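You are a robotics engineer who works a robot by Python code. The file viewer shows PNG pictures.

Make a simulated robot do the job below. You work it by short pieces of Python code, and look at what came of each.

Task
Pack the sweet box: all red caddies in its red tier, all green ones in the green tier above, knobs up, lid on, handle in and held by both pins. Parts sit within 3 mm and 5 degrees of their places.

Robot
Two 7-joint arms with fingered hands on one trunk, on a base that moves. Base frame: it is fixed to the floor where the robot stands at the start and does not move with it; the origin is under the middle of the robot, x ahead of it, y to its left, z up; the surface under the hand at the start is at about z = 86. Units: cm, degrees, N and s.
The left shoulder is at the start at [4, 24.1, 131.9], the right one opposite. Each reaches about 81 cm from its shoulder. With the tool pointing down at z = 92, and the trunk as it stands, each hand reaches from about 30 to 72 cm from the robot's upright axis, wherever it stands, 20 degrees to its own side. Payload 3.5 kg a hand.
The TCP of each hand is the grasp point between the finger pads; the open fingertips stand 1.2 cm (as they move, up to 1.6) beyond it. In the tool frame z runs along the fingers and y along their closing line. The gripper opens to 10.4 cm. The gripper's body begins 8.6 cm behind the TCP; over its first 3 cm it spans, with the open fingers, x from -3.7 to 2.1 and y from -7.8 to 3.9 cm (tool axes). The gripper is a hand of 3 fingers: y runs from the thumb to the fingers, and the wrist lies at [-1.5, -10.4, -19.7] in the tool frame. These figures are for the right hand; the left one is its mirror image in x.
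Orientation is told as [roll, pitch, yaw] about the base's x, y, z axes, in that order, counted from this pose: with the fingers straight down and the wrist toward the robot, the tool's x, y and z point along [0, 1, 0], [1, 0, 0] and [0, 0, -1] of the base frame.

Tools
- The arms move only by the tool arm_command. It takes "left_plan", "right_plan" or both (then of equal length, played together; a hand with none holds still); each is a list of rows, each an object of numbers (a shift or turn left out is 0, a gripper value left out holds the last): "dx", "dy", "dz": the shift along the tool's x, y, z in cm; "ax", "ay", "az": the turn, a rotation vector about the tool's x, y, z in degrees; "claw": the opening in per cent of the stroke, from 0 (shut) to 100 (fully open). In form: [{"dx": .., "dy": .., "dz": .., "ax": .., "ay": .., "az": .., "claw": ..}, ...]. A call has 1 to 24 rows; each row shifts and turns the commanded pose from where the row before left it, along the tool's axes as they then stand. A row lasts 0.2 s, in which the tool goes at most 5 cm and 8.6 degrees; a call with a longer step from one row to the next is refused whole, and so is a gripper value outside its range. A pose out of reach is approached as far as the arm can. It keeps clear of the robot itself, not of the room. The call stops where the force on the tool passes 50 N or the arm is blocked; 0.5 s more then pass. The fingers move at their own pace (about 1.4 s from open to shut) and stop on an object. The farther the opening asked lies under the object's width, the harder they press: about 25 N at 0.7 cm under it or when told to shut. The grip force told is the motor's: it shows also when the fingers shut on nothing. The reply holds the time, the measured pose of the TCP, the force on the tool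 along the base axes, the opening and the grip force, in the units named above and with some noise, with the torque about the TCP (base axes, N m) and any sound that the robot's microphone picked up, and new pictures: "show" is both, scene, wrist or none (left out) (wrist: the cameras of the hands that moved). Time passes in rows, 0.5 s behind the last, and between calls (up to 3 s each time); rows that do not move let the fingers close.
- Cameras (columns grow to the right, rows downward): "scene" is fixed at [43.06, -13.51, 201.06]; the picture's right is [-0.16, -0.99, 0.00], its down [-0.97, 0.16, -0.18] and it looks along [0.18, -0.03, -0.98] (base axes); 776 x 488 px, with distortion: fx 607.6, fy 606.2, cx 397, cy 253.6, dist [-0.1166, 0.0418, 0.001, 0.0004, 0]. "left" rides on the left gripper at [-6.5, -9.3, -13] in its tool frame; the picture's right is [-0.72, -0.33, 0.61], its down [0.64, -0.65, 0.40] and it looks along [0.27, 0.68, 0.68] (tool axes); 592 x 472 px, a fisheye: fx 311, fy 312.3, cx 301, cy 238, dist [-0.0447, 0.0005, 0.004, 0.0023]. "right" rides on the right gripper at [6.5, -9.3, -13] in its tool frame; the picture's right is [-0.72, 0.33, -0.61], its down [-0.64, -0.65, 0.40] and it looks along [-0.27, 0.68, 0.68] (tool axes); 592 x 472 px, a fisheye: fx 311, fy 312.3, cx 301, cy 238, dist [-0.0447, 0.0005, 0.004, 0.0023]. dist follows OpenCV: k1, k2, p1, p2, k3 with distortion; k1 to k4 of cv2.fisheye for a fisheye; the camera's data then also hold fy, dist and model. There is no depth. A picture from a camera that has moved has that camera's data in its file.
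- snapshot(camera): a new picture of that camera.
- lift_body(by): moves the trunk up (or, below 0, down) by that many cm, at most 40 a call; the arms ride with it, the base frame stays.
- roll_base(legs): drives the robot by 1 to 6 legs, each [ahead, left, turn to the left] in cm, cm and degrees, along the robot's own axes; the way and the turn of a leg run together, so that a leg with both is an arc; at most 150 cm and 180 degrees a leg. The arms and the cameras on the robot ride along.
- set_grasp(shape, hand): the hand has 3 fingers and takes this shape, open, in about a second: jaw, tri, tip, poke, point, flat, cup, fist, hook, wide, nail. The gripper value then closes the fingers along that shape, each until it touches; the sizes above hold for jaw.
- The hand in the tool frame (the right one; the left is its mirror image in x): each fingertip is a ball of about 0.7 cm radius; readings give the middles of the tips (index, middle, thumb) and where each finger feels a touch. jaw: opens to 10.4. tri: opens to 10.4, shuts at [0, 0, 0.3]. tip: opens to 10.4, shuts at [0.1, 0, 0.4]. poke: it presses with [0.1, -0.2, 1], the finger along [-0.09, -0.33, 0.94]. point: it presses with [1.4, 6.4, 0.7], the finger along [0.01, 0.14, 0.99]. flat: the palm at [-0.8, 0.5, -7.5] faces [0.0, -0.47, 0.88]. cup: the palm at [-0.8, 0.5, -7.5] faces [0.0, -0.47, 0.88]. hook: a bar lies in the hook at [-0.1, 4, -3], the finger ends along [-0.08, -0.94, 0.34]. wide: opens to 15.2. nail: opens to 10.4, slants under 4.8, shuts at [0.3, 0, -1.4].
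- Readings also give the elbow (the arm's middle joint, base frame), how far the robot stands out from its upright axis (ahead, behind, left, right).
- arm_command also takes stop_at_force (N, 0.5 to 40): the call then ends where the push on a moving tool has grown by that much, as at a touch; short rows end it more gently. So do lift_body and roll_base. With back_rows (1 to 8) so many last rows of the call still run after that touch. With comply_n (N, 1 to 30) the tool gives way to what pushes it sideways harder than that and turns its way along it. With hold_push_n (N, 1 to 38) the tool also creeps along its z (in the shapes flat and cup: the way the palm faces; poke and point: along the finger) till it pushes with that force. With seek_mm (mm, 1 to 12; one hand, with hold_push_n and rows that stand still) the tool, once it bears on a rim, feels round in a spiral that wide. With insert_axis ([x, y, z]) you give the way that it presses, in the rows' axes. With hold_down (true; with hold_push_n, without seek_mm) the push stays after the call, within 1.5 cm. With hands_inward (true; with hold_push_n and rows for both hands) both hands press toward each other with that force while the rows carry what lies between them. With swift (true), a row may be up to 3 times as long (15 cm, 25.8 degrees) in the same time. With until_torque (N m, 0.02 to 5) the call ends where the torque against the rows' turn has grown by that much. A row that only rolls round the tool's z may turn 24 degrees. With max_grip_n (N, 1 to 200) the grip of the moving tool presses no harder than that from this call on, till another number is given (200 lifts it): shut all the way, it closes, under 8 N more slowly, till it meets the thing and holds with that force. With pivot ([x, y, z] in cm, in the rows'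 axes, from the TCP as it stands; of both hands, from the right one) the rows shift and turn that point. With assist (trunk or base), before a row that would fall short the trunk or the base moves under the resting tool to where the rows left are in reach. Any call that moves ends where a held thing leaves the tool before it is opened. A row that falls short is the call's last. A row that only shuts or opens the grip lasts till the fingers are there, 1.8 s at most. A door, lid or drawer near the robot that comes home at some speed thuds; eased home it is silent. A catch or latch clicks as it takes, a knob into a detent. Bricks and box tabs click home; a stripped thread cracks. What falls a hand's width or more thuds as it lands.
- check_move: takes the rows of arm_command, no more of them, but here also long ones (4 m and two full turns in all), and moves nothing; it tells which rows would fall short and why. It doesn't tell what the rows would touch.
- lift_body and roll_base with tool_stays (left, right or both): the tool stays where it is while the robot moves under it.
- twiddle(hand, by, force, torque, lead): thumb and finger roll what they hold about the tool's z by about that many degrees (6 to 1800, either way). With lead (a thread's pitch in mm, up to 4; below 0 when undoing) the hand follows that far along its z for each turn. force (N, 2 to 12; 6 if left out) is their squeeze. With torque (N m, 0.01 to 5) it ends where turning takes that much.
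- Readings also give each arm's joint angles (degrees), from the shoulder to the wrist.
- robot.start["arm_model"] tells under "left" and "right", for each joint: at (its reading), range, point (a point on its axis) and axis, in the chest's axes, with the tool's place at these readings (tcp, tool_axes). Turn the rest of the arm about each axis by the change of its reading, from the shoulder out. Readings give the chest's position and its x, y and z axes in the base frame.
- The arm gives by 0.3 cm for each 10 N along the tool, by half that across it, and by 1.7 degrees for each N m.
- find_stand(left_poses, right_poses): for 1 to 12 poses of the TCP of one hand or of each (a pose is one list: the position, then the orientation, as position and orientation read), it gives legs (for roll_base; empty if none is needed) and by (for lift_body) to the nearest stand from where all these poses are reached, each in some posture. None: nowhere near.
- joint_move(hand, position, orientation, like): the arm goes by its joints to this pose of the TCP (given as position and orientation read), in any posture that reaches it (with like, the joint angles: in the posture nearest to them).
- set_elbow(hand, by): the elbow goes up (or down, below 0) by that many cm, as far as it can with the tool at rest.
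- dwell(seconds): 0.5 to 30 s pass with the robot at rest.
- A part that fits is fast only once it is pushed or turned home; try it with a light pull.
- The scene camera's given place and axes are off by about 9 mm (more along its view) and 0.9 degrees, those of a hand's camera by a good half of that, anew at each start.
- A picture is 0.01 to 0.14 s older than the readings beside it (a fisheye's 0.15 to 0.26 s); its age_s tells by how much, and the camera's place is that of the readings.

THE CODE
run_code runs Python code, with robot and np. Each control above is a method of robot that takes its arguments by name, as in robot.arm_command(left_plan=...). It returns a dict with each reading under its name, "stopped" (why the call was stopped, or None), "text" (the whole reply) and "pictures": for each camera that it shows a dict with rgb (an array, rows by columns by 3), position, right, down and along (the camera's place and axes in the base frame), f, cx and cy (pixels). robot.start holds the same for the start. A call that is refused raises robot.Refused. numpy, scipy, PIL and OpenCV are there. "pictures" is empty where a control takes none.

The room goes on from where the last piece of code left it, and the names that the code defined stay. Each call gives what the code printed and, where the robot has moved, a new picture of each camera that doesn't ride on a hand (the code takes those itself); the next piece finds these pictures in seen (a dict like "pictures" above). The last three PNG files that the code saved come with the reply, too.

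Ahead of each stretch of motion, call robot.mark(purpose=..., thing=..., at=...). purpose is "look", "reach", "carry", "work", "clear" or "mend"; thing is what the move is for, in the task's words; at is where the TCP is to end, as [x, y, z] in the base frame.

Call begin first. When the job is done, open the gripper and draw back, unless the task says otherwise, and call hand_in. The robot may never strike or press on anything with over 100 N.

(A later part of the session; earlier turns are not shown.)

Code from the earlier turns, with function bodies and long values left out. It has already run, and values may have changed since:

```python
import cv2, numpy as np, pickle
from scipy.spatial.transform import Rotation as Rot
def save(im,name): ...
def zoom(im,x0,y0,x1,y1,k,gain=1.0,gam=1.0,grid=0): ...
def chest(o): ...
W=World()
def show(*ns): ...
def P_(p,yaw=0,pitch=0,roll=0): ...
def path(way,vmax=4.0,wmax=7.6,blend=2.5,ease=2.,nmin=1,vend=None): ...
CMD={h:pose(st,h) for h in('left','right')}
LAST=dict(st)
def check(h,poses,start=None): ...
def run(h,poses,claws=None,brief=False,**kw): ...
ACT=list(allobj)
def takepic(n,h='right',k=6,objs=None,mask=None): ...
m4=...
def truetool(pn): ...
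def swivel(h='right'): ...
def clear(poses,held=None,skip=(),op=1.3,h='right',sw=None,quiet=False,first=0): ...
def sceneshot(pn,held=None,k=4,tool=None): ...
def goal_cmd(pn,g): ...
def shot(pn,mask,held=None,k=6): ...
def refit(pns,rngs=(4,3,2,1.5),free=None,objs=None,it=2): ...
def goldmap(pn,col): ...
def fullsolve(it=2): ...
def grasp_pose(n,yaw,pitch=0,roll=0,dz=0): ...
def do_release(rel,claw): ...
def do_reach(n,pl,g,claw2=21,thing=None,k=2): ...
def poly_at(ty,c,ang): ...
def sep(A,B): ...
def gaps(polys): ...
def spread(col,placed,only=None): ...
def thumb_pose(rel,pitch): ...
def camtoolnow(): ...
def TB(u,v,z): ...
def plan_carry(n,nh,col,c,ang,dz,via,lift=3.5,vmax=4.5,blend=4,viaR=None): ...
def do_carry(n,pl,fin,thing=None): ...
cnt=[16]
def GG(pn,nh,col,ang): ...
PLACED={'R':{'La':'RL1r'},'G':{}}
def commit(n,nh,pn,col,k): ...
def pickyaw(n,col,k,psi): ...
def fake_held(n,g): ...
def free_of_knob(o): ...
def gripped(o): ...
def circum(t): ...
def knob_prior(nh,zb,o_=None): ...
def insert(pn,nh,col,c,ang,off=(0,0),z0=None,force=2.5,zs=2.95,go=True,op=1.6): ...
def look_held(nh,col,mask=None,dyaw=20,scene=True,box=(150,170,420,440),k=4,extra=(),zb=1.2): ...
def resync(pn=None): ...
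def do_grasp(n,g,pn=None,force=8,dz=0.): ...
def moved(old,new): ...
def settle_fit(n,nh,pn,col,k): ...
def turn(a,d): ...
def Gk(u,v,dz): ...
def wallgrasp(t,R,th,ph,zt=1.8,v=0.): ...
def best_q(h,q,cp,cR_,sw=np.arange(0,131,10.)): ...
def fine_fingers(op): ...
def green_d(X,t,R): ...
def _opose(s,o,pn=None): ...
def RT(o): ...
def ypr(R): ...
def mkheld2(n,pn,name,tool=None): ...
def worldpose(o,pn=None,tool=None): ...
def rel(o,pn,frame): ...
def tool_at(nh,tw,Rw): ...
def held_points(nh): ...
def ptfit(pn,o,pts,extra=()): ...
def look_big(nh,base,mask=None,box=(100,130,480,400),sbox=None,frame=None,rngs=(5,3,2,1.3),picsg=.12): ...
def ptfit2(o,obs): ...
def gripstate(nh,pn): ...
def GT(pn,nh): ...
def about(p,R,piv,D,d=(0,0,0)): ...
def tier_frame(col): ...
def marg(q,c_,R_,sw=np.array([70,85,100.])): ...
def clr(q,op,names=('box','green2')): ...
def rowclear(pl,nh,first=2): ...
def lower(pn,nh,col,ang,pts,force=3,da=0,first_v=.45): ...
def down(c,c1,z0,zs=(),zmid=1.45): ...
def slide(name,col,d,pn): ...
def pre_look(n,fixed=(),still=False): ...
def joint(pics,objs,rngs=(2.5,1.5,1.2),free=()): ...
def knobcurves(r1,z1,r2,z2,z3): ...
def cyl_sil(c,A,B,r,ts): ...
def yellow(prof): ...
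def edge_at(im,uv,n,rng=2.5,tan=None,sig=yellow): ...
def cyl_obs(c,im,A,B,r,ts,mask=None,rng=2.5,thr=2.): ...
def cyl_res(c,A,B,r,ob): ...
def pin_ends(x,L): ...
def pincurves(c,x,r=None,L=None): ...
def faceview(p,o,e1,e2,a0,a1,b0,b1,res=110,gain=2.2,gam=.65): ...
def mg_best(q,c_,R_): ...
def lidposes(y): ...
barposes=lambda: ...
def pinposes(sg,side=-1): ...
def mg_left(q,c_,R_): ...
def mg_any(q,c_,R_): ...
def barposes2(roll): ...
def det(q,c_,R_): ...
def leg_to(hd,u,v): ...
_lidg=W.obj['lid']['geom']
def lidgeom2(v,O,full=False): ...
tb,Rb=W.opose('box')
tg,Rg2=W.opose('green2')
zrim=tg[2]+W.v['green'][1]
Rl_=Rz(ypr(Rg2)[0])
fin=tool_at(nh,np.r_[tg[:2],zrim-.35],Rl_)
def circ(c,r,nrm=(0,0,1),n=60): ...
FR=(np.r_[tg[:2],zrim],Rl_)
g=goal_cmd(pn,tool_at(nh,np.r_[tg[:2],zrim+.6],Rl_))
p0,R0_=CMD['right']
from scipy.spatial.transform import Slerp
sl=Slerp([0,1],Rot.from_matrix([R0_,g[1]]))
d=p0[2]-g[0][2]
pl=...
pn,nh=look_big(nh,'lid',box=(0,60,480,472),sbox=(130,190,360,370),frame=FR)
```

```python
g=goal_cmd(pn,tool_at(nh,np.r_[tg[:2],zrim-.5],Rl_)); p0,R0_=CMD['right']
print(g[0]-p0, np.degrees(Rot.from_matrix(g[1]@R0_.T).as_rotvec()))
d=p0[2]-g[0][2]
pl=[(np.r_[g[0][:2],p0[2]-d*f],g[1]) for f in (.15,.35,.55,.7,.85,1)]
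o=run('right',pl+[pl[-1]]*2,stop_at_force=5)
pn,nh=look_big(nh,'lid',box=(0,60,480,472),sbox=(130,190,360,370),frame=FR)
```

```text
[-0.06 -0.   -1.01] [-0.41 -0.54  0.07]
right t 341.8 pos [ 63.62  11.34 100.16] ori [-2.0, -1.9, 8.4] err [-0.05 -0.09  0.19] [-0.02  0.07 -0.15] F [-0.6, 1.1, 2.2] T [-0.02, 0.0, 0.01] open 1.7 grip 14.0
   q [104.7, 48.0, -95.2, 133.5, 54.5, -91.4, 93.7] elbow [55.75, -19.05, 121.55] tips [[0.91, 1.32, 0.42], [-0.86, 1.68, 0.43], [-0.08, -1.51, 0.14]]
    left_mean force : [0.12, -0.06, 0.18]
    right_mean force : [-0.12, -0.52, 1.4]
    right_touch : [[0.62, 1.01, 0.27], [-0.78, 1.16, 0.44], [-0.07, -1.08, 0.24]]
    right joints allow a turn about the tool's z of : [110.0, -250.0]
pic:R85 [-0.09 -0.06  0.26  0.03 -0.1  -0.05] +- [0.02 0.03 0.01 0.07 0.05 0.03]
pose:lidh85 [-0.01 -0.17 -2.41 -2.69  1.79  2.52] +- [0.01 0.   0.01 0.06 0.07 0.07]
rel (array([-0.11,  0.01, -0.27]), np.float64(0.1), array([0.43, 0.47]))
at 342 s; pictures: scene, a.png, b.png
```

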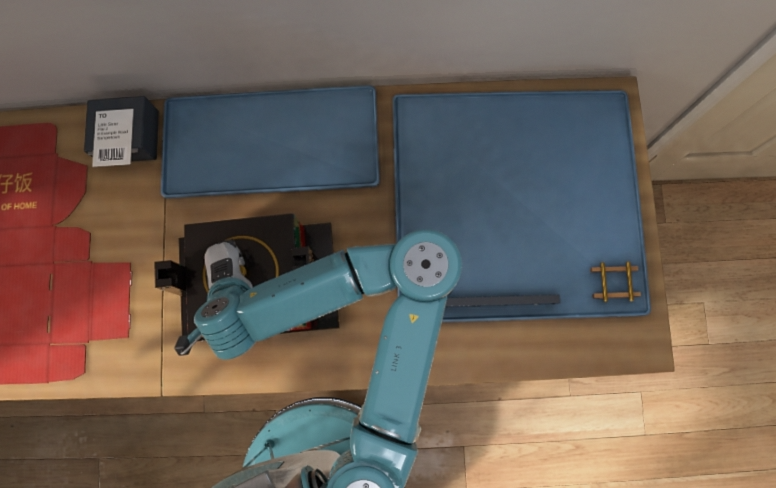

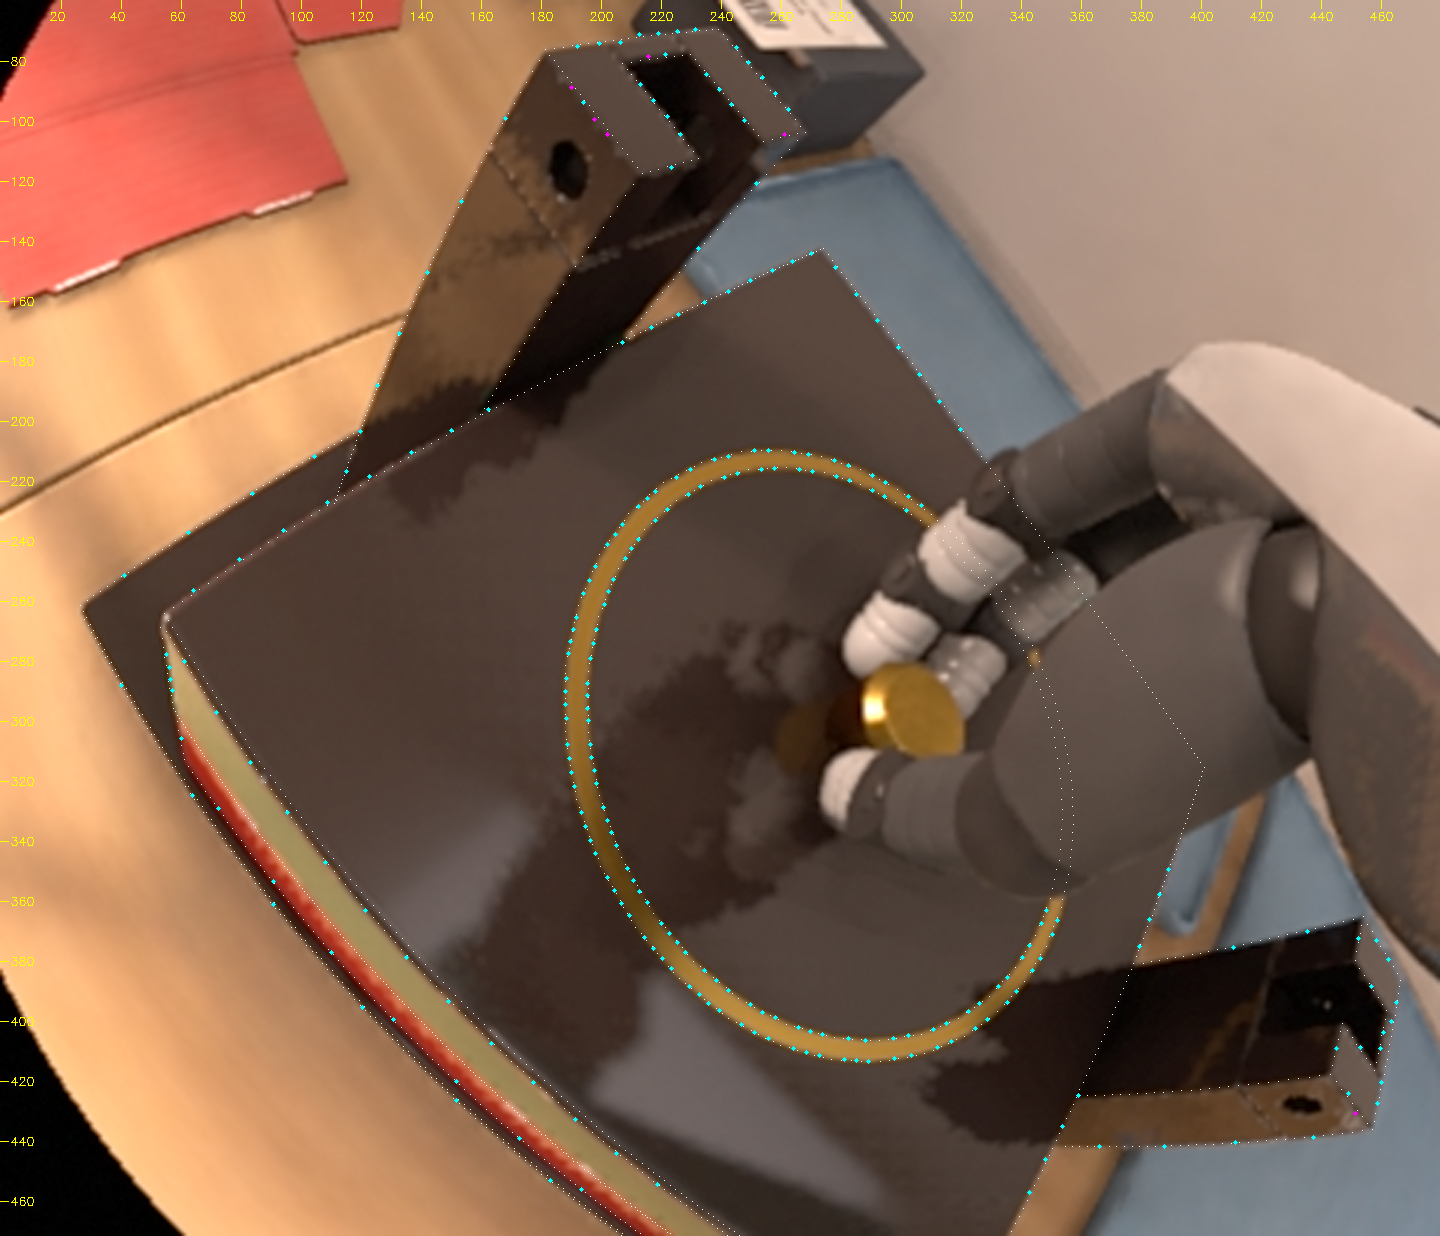

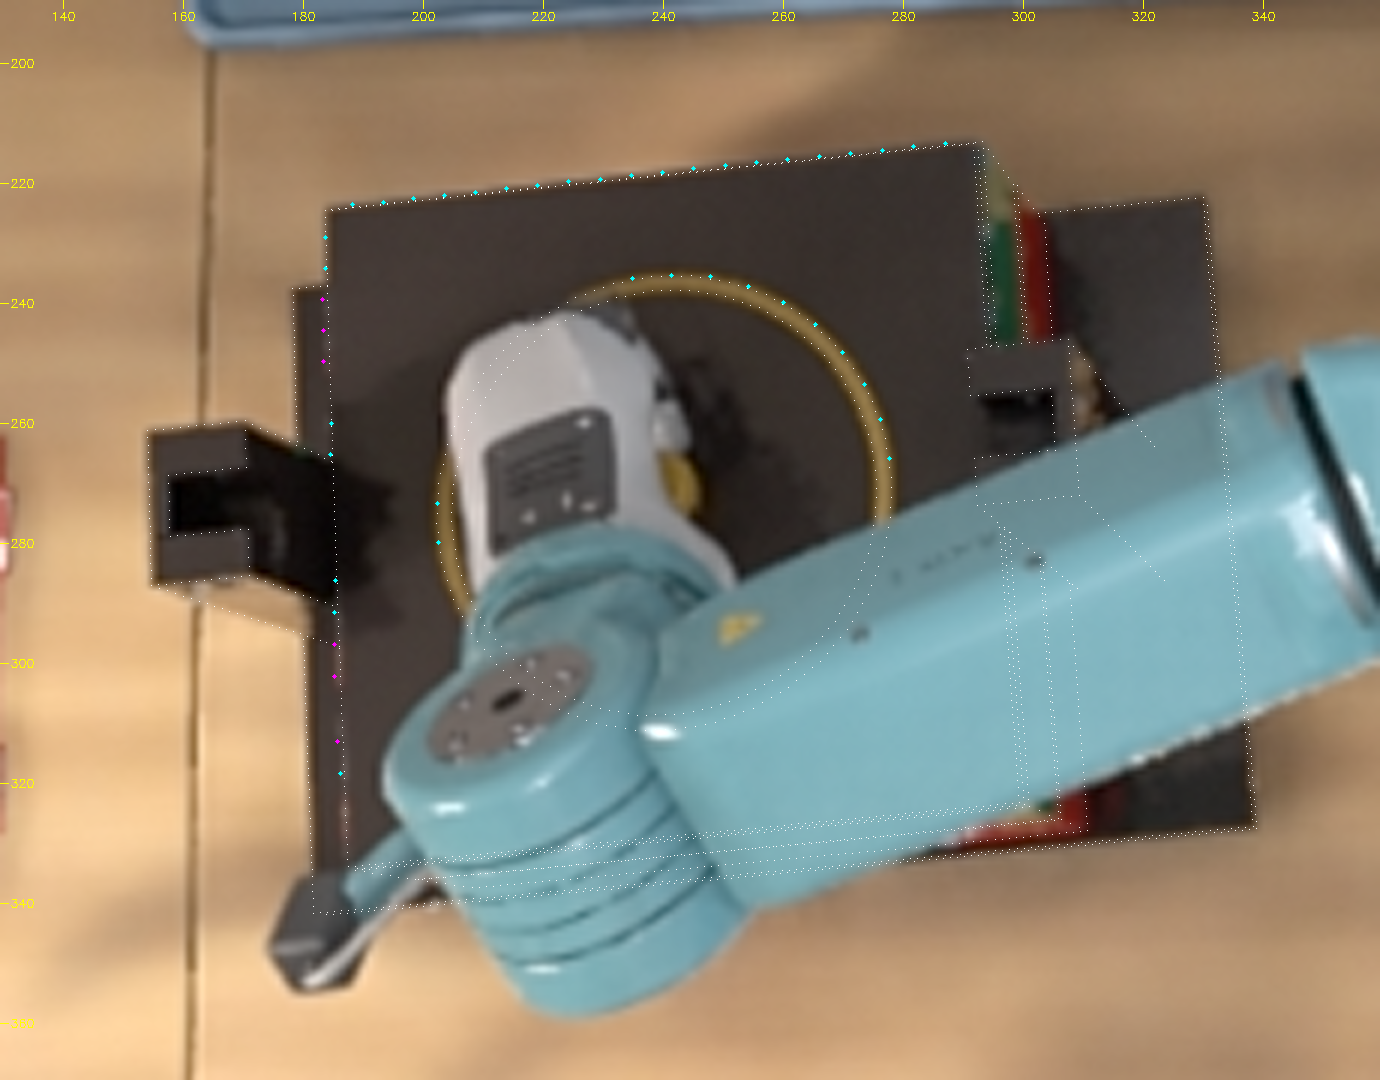

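```python
print(LAST['left_position'],LAST['left_orientation'])
takepic('L85','left',8,objs=ACT+[nh]); 
cL=W.cam('L85'); print(cL.t,cL.proj(np.array([TB(0,0,98),TB(-9.7,9.7,98),TB(9.7,9.7,98)])))
save(zoom(W.pic['L85']['p']['rgb'],0,0,592,472,2,1.3,.75,20),'a.png')
```

```text
[38.15, 61.93, 108.81] [-0.2, 0.3, 32.0]
[ 33.67  50.82 122.57] [[697.23  34.76]
 [686.47  93.15]
 [604.01   7.79]]
at 342 s; pictures: a.png
```

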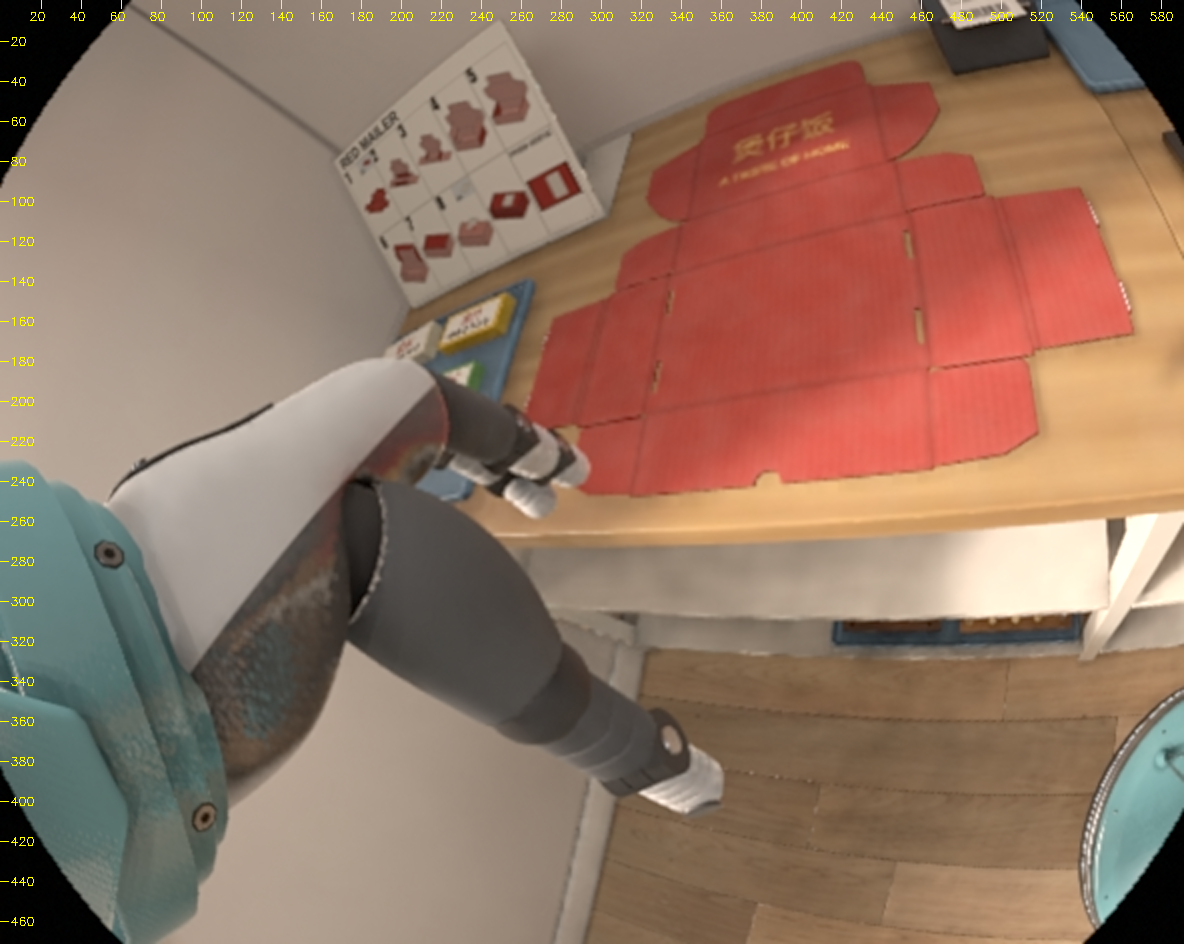

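```python
robot.mark(purpose='work',thing='lid',at=[float(x) for x in fin[0]])
p0,R0_=CMD['right']
q=(p0+Rb@[.13,0,-.1],R0_)
o=run('right',[q]*4)
pn,nh=look_big(nh,'lid',box=(0,60,480,472),frame=FR); print(truetool(pn)[0],truetool('R85')[0])
```

```text
right t 342.7 pos [ 63.65  11.36 100.13] ori [-2.4, -1.7, 8.6] err [-0.15 -0.06  0.26] [-0.44  0.2   0.04] F [0.0, 0.8, 4.4] T [-0.01, 0.0, 0.0] open 1.74 grip 14.4
   q [104.7, 47.7, -95.3, 133.2, 54.5, -91.6, 93.5] elbow [55.8, -18.73, 121.16] tips [[0.9, 1.31, 0.31], [-0.86, 1.68, 0.43], [-0.11, -1.73, 0.22]]
    left_mean force : [0.05, 0.22, 0.09]
    right_mean force : [-1.44, -0.39, 4.33]
    right_touch : [[0.53, 0.98, 0.33], [-0.82, 1.25, 0.38], [-0.1, -1.23, 0.26]]
    right joints allow a turn about the tool's z of : [110.0, -250.0]
pic:R86 [-0.06  0.06  0.19 -0.04 -0.07 -0.01] +- [0.02 0.03 0.01 0.07 0.05 0.03]
pose:lidh86 [-0.04 -0.16 -2.37 -2.75  2.19  2.57] +- [0.01 0.   0.01 0.06 0.07 0.07]
rel (array([-0.09,  0.02, -0.26]), np.float64(0.07), array([0.38, 0.5 ]))
[ 63.66  11.39 100.13] [ 63.62  11.37 100.16]
at 343 s; pictures: scene, a.png
```

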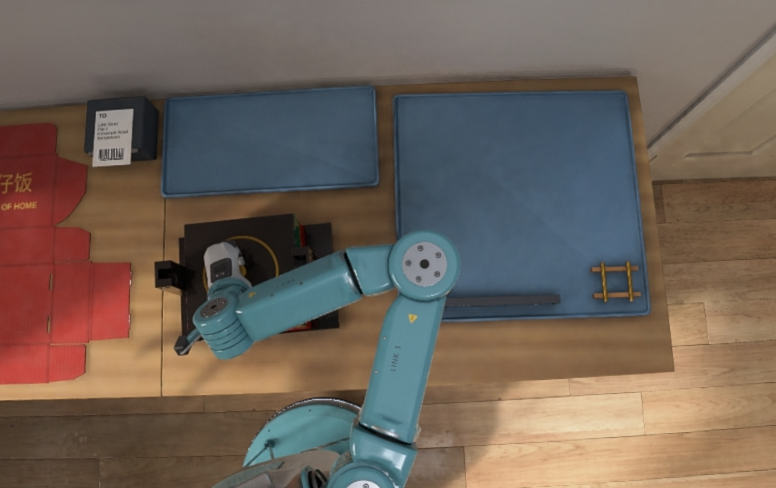

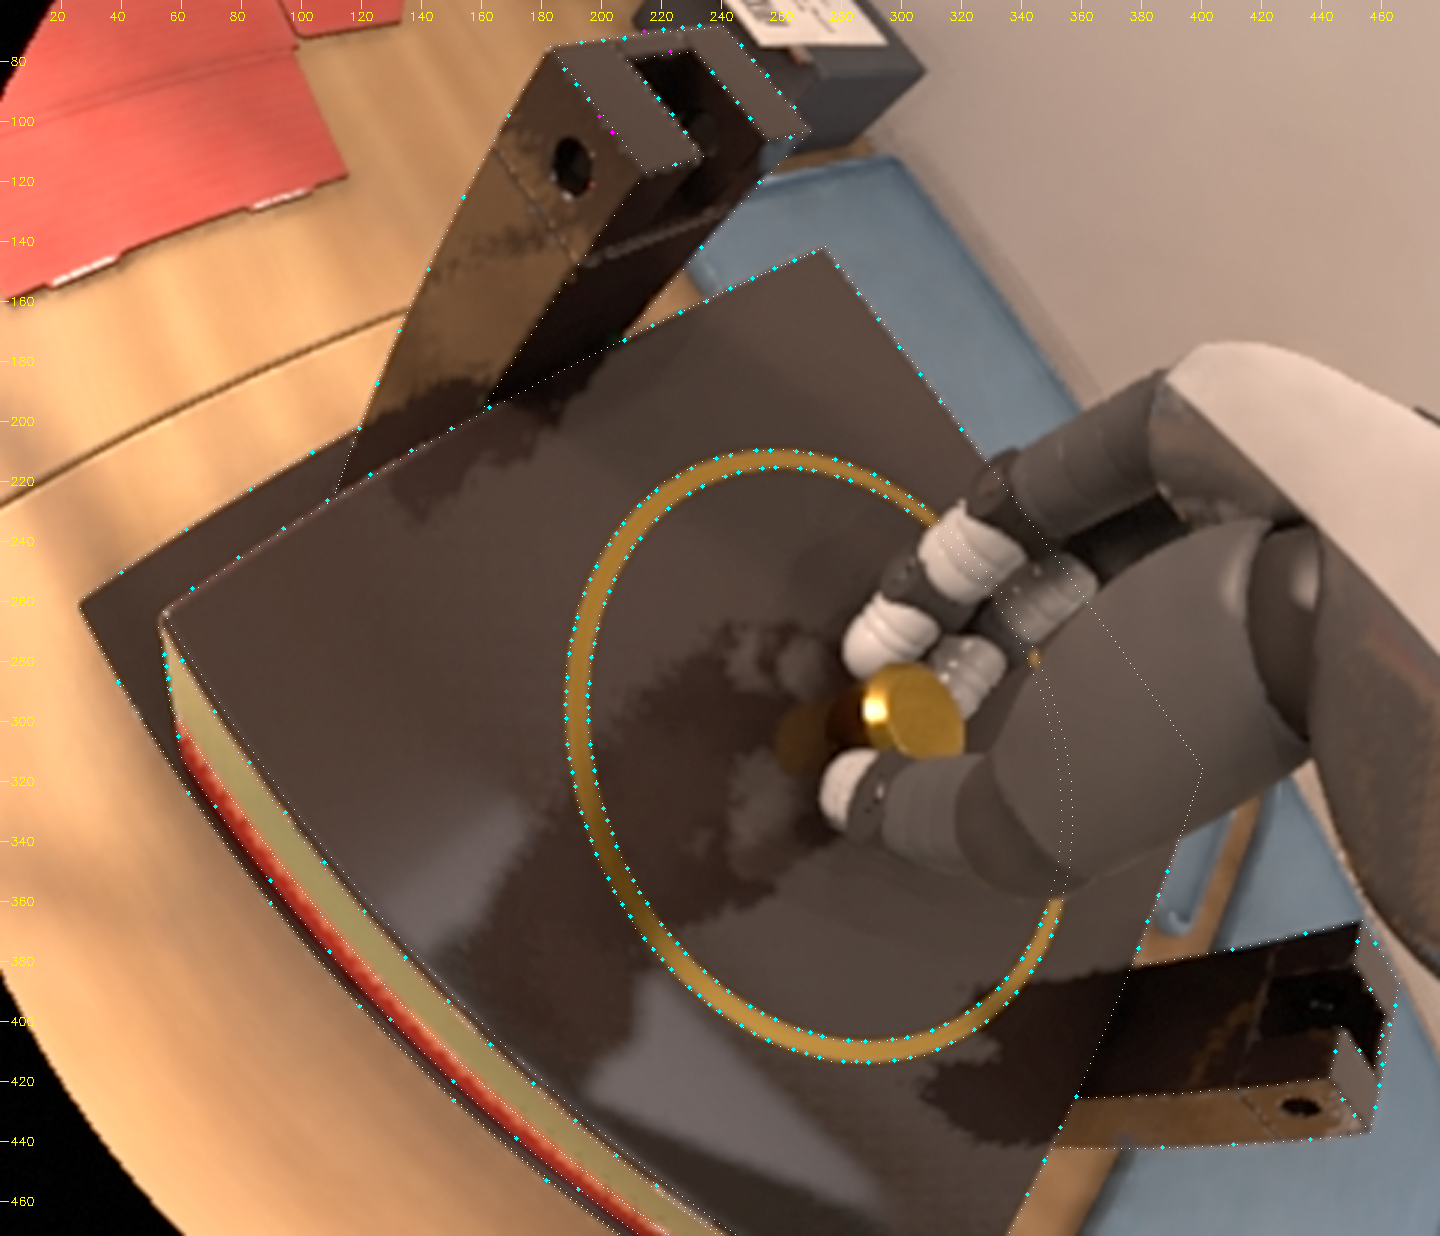

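```python
p0,R0_=CMD['right']; pr=p0+Rb@[-.1,0,.27]
robot.mark(purpose='clear',thing='lid',at=[float(pr[0]),float(pr[1]),108.5])
o=run('right',[(pr,R0_)]*2,[36,36])
print(free_of_knob(o))
if o['right_opening']>3.2 and free_of_knob(o):
    Rn=P_([0,0,0],4)[1]; sl=Slerp([0,1],Rot.from_matrix([R0_,Rn]))
    pl=[(pr+[0,dy,dz],sl(f).as_matrix()) for dz,dy,f in ((.7,0,0),(2.3,0,.1),(4.6,-.2,.45),(6.9,-.9,.8),(8.4,-2,1))]
    o=run('right',pl+[pl[-1]]*2)
```

```text
right t 343.6 pos [ 63.6   11.18 100.2 ] ori [-2.4, -1.7, 8.5] err [-0.1  -0.25  0.06] [-0.44  0.21 -0.06] F [0.7, -0.4, 0.6] T [0.01, 0.01, -0.05] open 2.29 grip 0.0
   q [104.7, 47.8, -95.2, 133.4, 54.6, -91.8, 93.6] elbow [55.8, -18.73, 121.16] tips [[0.91, 1.63, 0.4], [-0.89, 1.86, 0.46], [-0.09, -1.95, 0.22]]
    right_touch : [None, None, [0.28, -2.38, 1.18]]
    right joints allow a turn about the tool's z of : [110.0, -250.0]
True
at 344 s; pictures: scene
```

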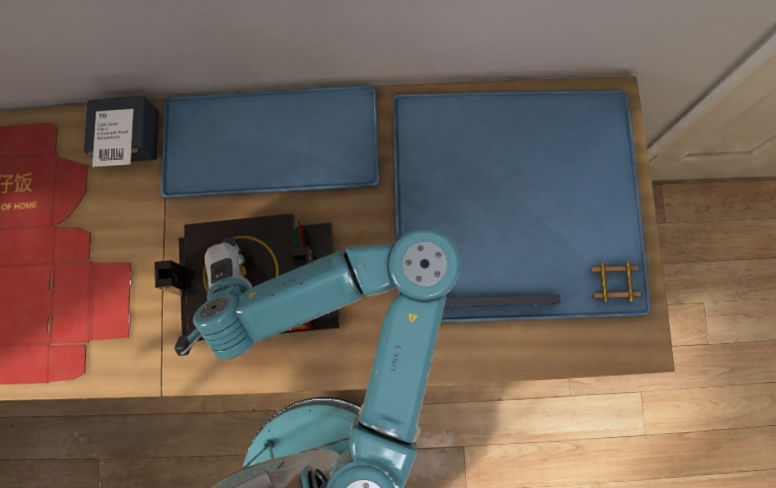

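```python
pr2=pr+[0,0,.2]
o=run('right',[(pr2,R0_)]*2,[38,38])
if o['right_opening']>3.2 and free_of_knob(o):
    Rn=P_([0,0,0],4)[1]; sl=Slerp([0,1],Rot.from_matrix([R0_,Rn]))
    pl=[(pr+[0,dy,dz],sl(f).as_matrix()) for dz,dy,f in ((.9,0,0),(2.5,0,.1),(4.7,-.2,.45),(6.9,-.9,.8),(8.4,-2,1))]
    o=run('right',pl+[pl[-1]]*2)
```

```text
right t 344.3 pos [ 63.53  11.18 100.42] ori [-2.4, -1.8, 8.5] err [-0.17 -0.25  0.08] [-0.43  0.11 -0.06] F [0.1, 0.7, -0.5] T [-0.03, -0.03, 0.01] open 4.21 grip 0.0
   q [104.9, 47.8, -95.0, 133.4, 55.0, -92.0, 93.5] elbow [56.1, -18.86, 121.15] tips [[0.82, 2.64, 0.38], [-0.86, 2.72, 0.39], [0.08, -2.97, 0.19]]
    right joints allow a turn about the tool's z of : [110.0, -250.0]
right t 346.5 pos [ 63.66   9.46 108.39] ori [-0.7, 0.0, 4.3] err [-0.04  0.03 -0.15] [-0.7  -0.05  0.3 ] F [0.3, 0.2, -0.4] T [-0.01, 0.02, -0.01] open 4.16 grip 0.1
   q [115.0, 50.8, -87.0, 130.9, 71.4, -96.9, 89.9] elbow [54.31, -20.48, 124.54] tips [[0.82, 2.64, 0.38], [-0.86, 2.72, 0.39], [-0.09, -2.82, 0.26]]
    left_mean force : [0.0, 0.09, -0.16]
    right_mean force : [0.01, 0.05, 0.08]
    right joints allow a turn about the tool's z of : [120.0, -240.0]
at 346 s; pictures: scene
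```

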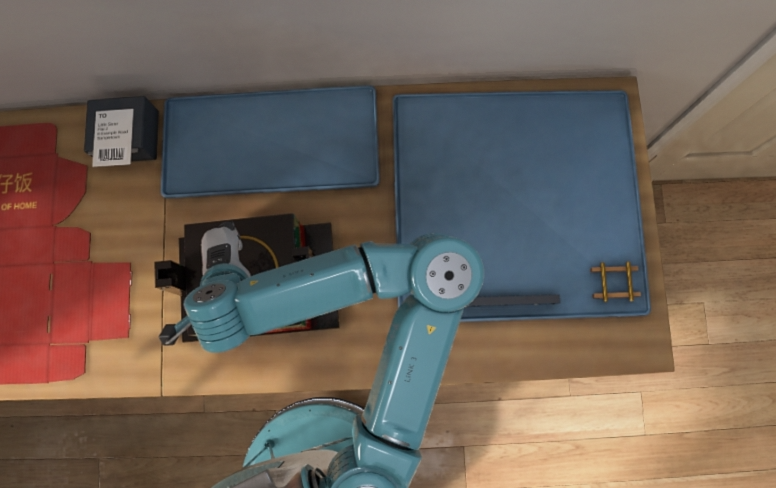

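```python
W.obj['lid5']=dict(W.obj['lid3'],zref=[('ztable',0),('box',1),('green',0,-1),('green',1)],hand=False)
W.par('pose:lid5',[tg[0],tg[1],-.3,ypr(Rg2)[0],0,0],[.5,.5,.5,3,2,2]); print(W.opose('lid5')[0],zrim)
ACT.append('lid5')
cnt[0]+=1; pn='R%d'%cnt[0]; shot(pn,m4); W.sg['pic:'+pn][:]=.12
refit([pn],(3,2,1.3),free=['pic:'+pn],objs=['box','bar','green2'])
refit([pn],(3,2,1.3),free=['pose:lid5'],objs=['lid5'])
show('pic:'+pn,'pose:lid5'); print(rel('lid5',pn,FR))
save(W.draw(pn,(40,100,460,472),3,1.3,.75),'a.png')
```

```text
[63.79 11.13 97.73] 98.02898564760744
pic:R87 [-0.11 -0.15  0.06  0.18  0.1  -0.07] +- [0.03 0.03 0.02 0.06 0.05 0.04]
pose:lid5 [63.7  11.15 -0.19 -4.16  0.47  0.49] +- [0.01 0.01 0.02 0.12 0.18 0.15]
(array([-0.09,  0.02, -0.19]), np.float64(0.13), array([0.43, 0.52]))
at 346 s; pictures: a.png
```

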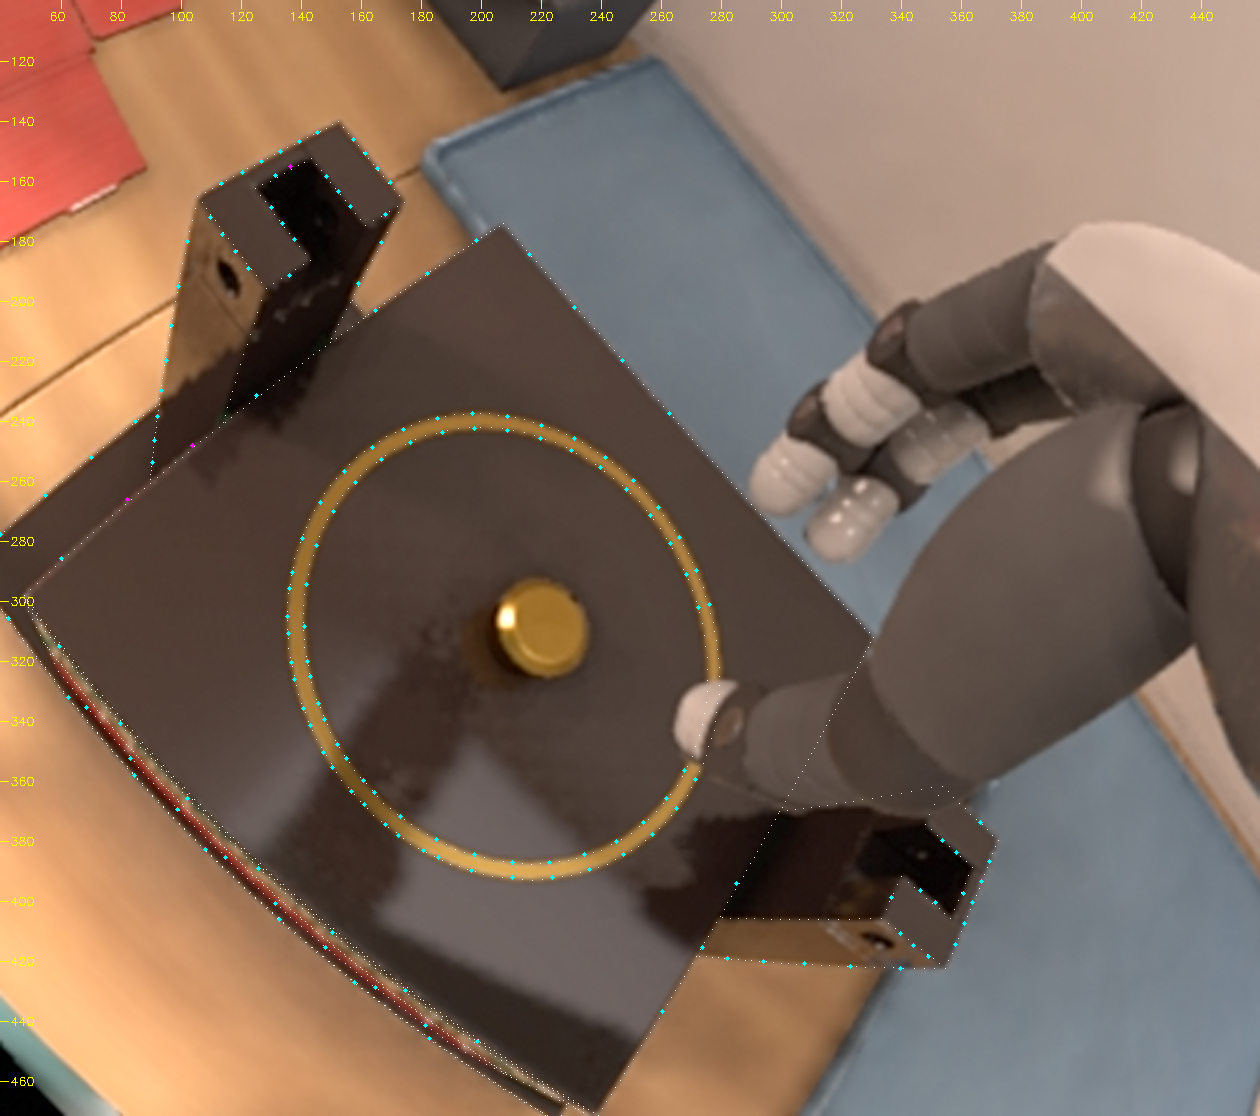

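```python
for p_ in ('R80','R81','R79','R78'):
    n_='lidc'+p_; W.obj[n_]=dict(W.obj['lid3']); W.par('pose:'+n_,W.v['pose:lid'],[.5,.5,.5,3,2,2])
    old=W.v['pic:'+p_].copy()
    if p_ in('R80','R81'): W.v['pic:'+p_][:]=0
    oo=W.pic[p_]['objs']; W.pic[p_]['objs']=[o_ for o_ in oo if not o_.startswith('lid')]+[n_]
    refit([p_],(3,2,1.3),free=['pose:'+n_],objs=[n_]); show('pose:'+n_); W.v['pic:'+p_][:]=old; W.pic[p_]['objs']=oo
    del W.obs[(p_,n_)]
for p_ in ('R85','R86','R87'):
    n_='lidc'+p_; W.obj[n_]=dict(W.obj['lid5']); W.par('pose:'+n_,W.v['pose:lid5'],[.5,.5,.5,3,2,2])
    old=W.v['pic:'+p_].copy(); W.v['pic:'+p_][:]=0
    oo=W.pic[p_]['objs']; W.pic[p_]['objs']=[o_ for o_ in oo if not o_.startswith('lid')]+[n_]
    refit([p_],(4,3,2,1.3),free=['pose:'+n_],objs=[n_]); show('pose:'+n_); W.v['pic:'+p_][:]=old; W.pic[p_]['objs']=oo
    del W.obs[(p_,n_)]
```

```text
pose:lidcR80 [92.71 14.87  0.2  -6.99  0.28  0.15] +- [0.01 0.01 0.02 0.11 0.15 0.14]
pose:lidcR81 [92.76 15.03 -0.02 -7.25  0.42  0.2 ] +- [0.01 0.01 0.01 0.09 0.1  0.12]
pose:lidcR79 [92.73 15.    0.22 -7.03  0.2  -0.77] +- [0.06 0.02 0.06 0.22 0.38 0.49]
pose:lidcR78 [92.48 14.77  0.36 -7.37 -0.99 -0.54] +- [0.19 0.15 0.24 0.41 0.46 0.82]
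pose:lidcR85 [63.5  11.07 -0.05 -4.29  0.47  0.47] +- [0.01 0.01 0.01 0.09 0.1  0.1 ]
pose:lidcR86 [63.63 11.19 -0.07 -4.23  0.41  0.48] +- [0.01 0.01 0.01 0.09 0.1  0.1 ]
pose:lidcR87 [63.52 10.99 -0.18 -4.28  0.52  0.67] +- [0.01 0.01 0.02 0.11 0.18 0.15]
at 346 s; pictures: none, as the robot has not moved
```

```python
resync(pn); p0,R0_=CMD['right']; c_,R_=chest(LAST)
tr,Rr_=W.opose('bar'); print(tr,ypr(Rr_))
hv=P_(tr+[0,0,6.5],-8.7)
way=[(p0,R0_),P_([66,-3,108.3],0),P_([65.5,-17,103.5],-5),P_([58,-29.5,97],-8.7),hv]
pl=path(way,blend=4); print(len(pl))
for q in pl: print(q[0].round(1),det(q,c_,R_))
check('right',pl); clear(pl,op=3)
```

```text
resync [-0.19 -0.03 -0.12]
[ 52.28 -32.51  86.7 ] (np.float64(-8.66556184551251), array([0., 0.]))
15
[ 63.7   8.4 108.4] 12@90 [ 113   52  -85  132 -109   98  -91]
[ 64.3   5.6 108.4] 11@90 [ 116   59  -88  133 -108   95  -94]
[ 65.    1.8 108.3] 10@80 [ 100   65  -69  134 -111  100 -102]
[ 65.7  -2.1 108.2] 10@80 [ 100   73  -70  134 -111   96 -107]
[ 65.9  -5.8 107.3] 9@70 [  64   75  -31  134 -115  101 -116]
[ 65.8  -9.5 106.1] 9@60 [  33   70    2  134 -119  105 -125]
[ 65.6 -13.2 104.8] 10@60 [  11   70   23  134 -120  101 -131]
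[ 65.2 -16.8 103.5] 11@60 [  -7   68   40  133 -120   96 -136]
[ 63.7 -20.  101.9] 11@50 [  -8   58   47  133 -124  101 -146]
[ 61.9 -23.1 100.3] 11@50 [ -18   53   56  133 -123   97 -152]
[ 60.  -26.1  98.8] 12@40 [ -14   43   60  132   54 -101   17]
[ 58.  -29.   97.1] 13@40 [-19  38  66 130  55 -98  10]
[ 55.2 -30.9  95.2] 13@40 [-23  32  71 130  56 -95   4]
[ 53.  -32.1  93.7] 14@30 [ -16   25   75  130   53 -101   -7]
[ 52.3 -32.5  93.2] 14@30 [ -16   24   76  130   53 -100   -9]
check: every row is in reach
clear {'tips': (2.01, 'box13', 3), 'hand': (5.23, 'box13', 3), 'arm': (18.55, 'box11', 0)} swivel 92.0 min joint margin 5
at 346 s; pictures: scene
```

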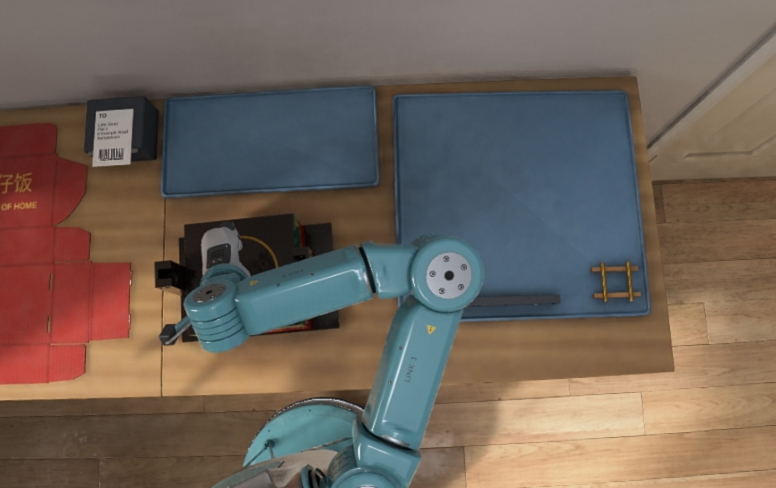

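```python
way=[(p0,R0_),P_([67.5,-3,109],0),P_([67.5,-17,104.5],-5),P_([58.5,-30,97.5],-8.7),hv]
pl=path(way,blend=4); print(len(pl))
ck=check('right',pl); clear(pl,op=3)
robot.mark(purpose='reach',thing='handle',at=[float(tr[0]),float(tr[1]),88.3])
o=run('right',pl+[pl[-1]]*3,list(np.linspace(38,27,len(pl)))+[27]*3)
cnt[0]+=1; pn='R%d'%cnt[0]; shot(pn,m4); W.sg['pic:'+pn][:]=.12
save(W.draw(pn,(0,0,592,472),2,1.3,.75),'a.png'); print(swivel())
```

```text
16
check: every row is in reach
clear {'tips': (2.66, 'box13', 3), 'hand': (5.89, 'box13', 3), 'arm': (18.56, 'box11', 0)} swivel 92.0 min joint margin 5
right t 350.4 pos [ 52.37 -32.55  93.  ] ori [0.1, 0.0, -8.8] err [ 0.09 -0.04 -0.2 ] [ 0.1  -0.02 -0.1 ] F [-0.7, -0.1, 0.3] T [0.0, 0.01, 0.0] open 2.75 grip 0.0
   q [106.3, 142.4, -104.1, 129.2, 68.8, -51.4, 17.7] elbow [13.99, -31.84, 115.0] tips [[0.91, 2.1, 0.33], [-0.92, 2.22, 0.44], [0.0, -2.26, 0.32]]
    left_mean force : [-0.01, 0.25, 0.11]
    right_mean force : [-0.4, 0.13, -0.03]
    right joints allow a turn about the tool's z of : [130.0, -200.0]
90.0
at 350 s; pictures: scene, a.png
```

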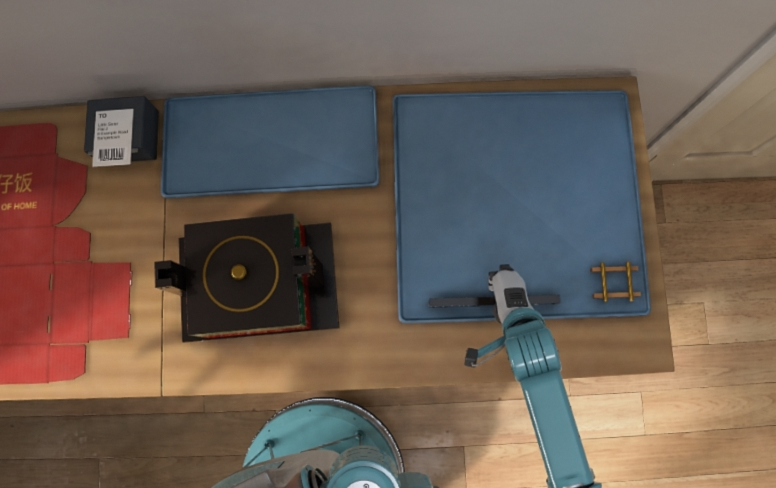

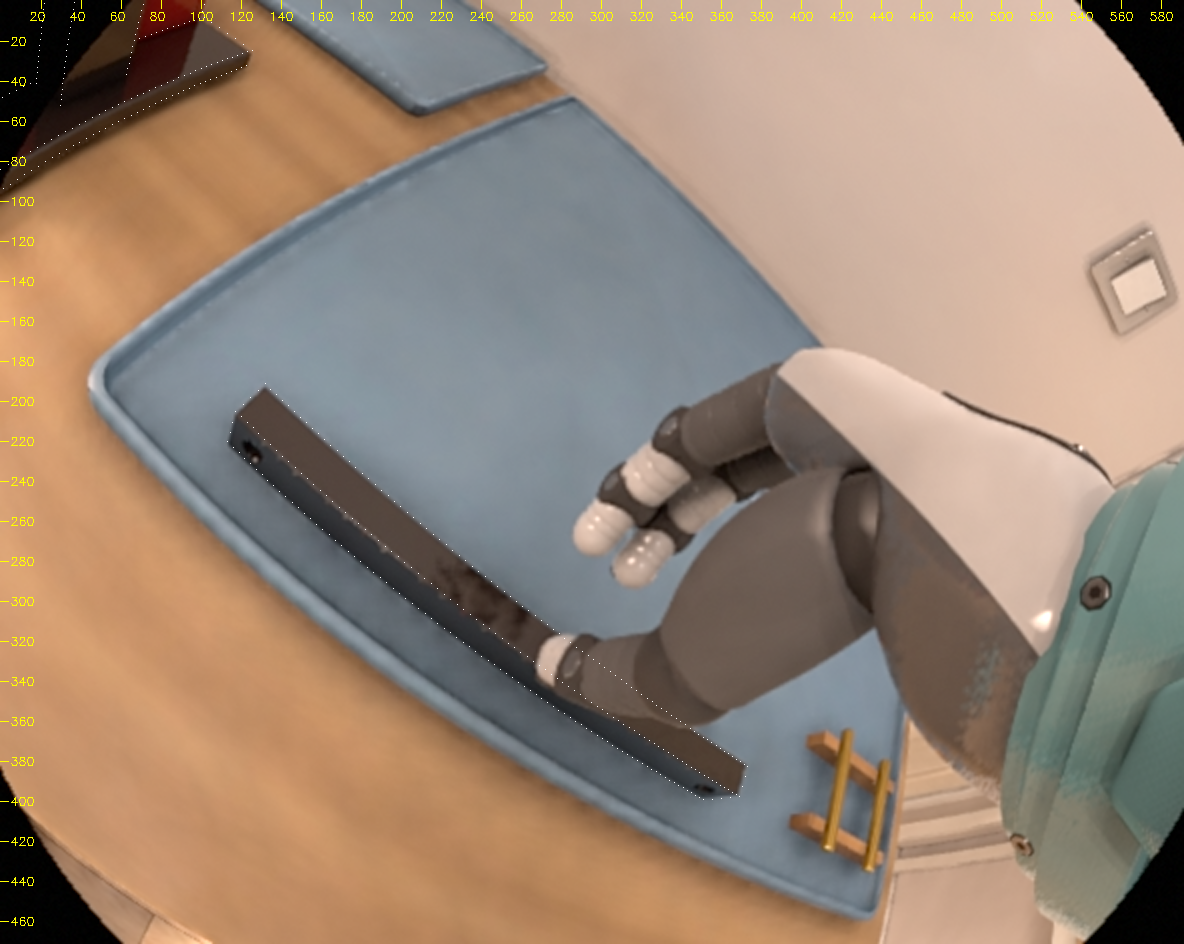

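```python
sn='S%d'%cnt[0]; sceneshot(sn,k=12)
refit([sn],(2,1.5,1.2),free=['pic:'+sn],objs=['box','green2','bar']); show('pic:'+sn)
W.obj['lid6']=dict(W.obj['lid5'],geom=_lidg,shape=['lid']); W.par('pose:lid6',W.v['pose:lid5'],[.5,.5,0,3,0,0])
oo=W.pic[sn]['objs']; W.pic[sn]['objs']=[x if x!='lid5' else 'lid6' for x in oo]
refit([sn],(2,1.5,1.2),free=['pose:lid6'],objs=['lid6']); show('pose:lid6','pose:lid5')
save(W.draw(sn,(145,200,350,350),6,1.6,.7),'b.png')
print(W.v['pose:bar'],W.v['bar'])
refit([pn],(3,2,1.3),free=['pic:'+pn],objs=['bar','box']); show('pic:'+pn)
save(W.draw(pn,(90,170,400,430),4,1.5,.7),'a.png')
```

```text
pic:S88 [0. 0. 0. 0. 0. 0.] +- [0. 0. 0. 0. 0. 0.]
<string>:68: RuntimeWarning: divide by zero encountered in divide
<string>:68: RuntimeWarning: invalid value encountered in divide
pose:lid6 [nan nan nan nan nan nan] +- [0.5 0.5 0.  3.  0.  0. ]
pose:lid5 [63.7  11.15 -0.19 -4.16  0.47  0.49] +- [0.01 0.01 0.02 0.12 0.18 0.15]
Traceback (most recent call last):
  File "code217", line 6, in <module>
    save(W.draw(sn,(145,200,350,350),6,1.6,.7),'b.png')
         ~~~~~~^^^^^^^^^^^^^^^^^^^^^^^^^^^^^^^
ValueError: cannot convert float NaN to integer
at 350 s; pictures: none, as the robot has not moved
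```

```python
W.par('pose:lid6',[63.7,11.15,-.3,-4.2,0,0],[.5,.5,.001,3,.001,.001]); W.obs.pop((sn,'lid6'),None)
refit([sn],(2,1.5,1.2),free=['pose:lid6'],objs=['lid6']); show('pose:lid6','pose:lid5')
save(W.draw(sn,(145,200,350,350),6,1.6,.7),'b.png')
print(W.v['pose:bar'],W.v['bar'])
refit([pn],(3,2,1.3),free=['pic:'+pn],objs=['bar','box']); show('pic:'+pn)
save(W.draw(pn,(90,170,400,430),4,1.5,.7),'a.png')
save(zoom(W.pic[sn]['p']['rgb'],175,205,325,345,8,2.0,.7,10),'c.png')
```

```text
pose:lid6 [63.73 11.14 -0.3  -4.36  0.    0.  ] +- [0.01 0.01 0.   0.22 0.   0.  ]
pose:lid5 [63.7  11.15 -0.19 -4.16  0.47  0.49] +- [0.01 0.01 0.02 0.12 0.18 0.15]
[ 52.28 -32.51   0.    -8.67   0.     0.  ] [ 0.75 12.17  2.14]
pic:R88 [ 0.05 -0.05 -0.14 -0.07  0.07  0.11] +- [0.04 0.03 0.03 0.08 0.1  0.05]
at 350 s; pictures: b.png, a.png, c.png
```

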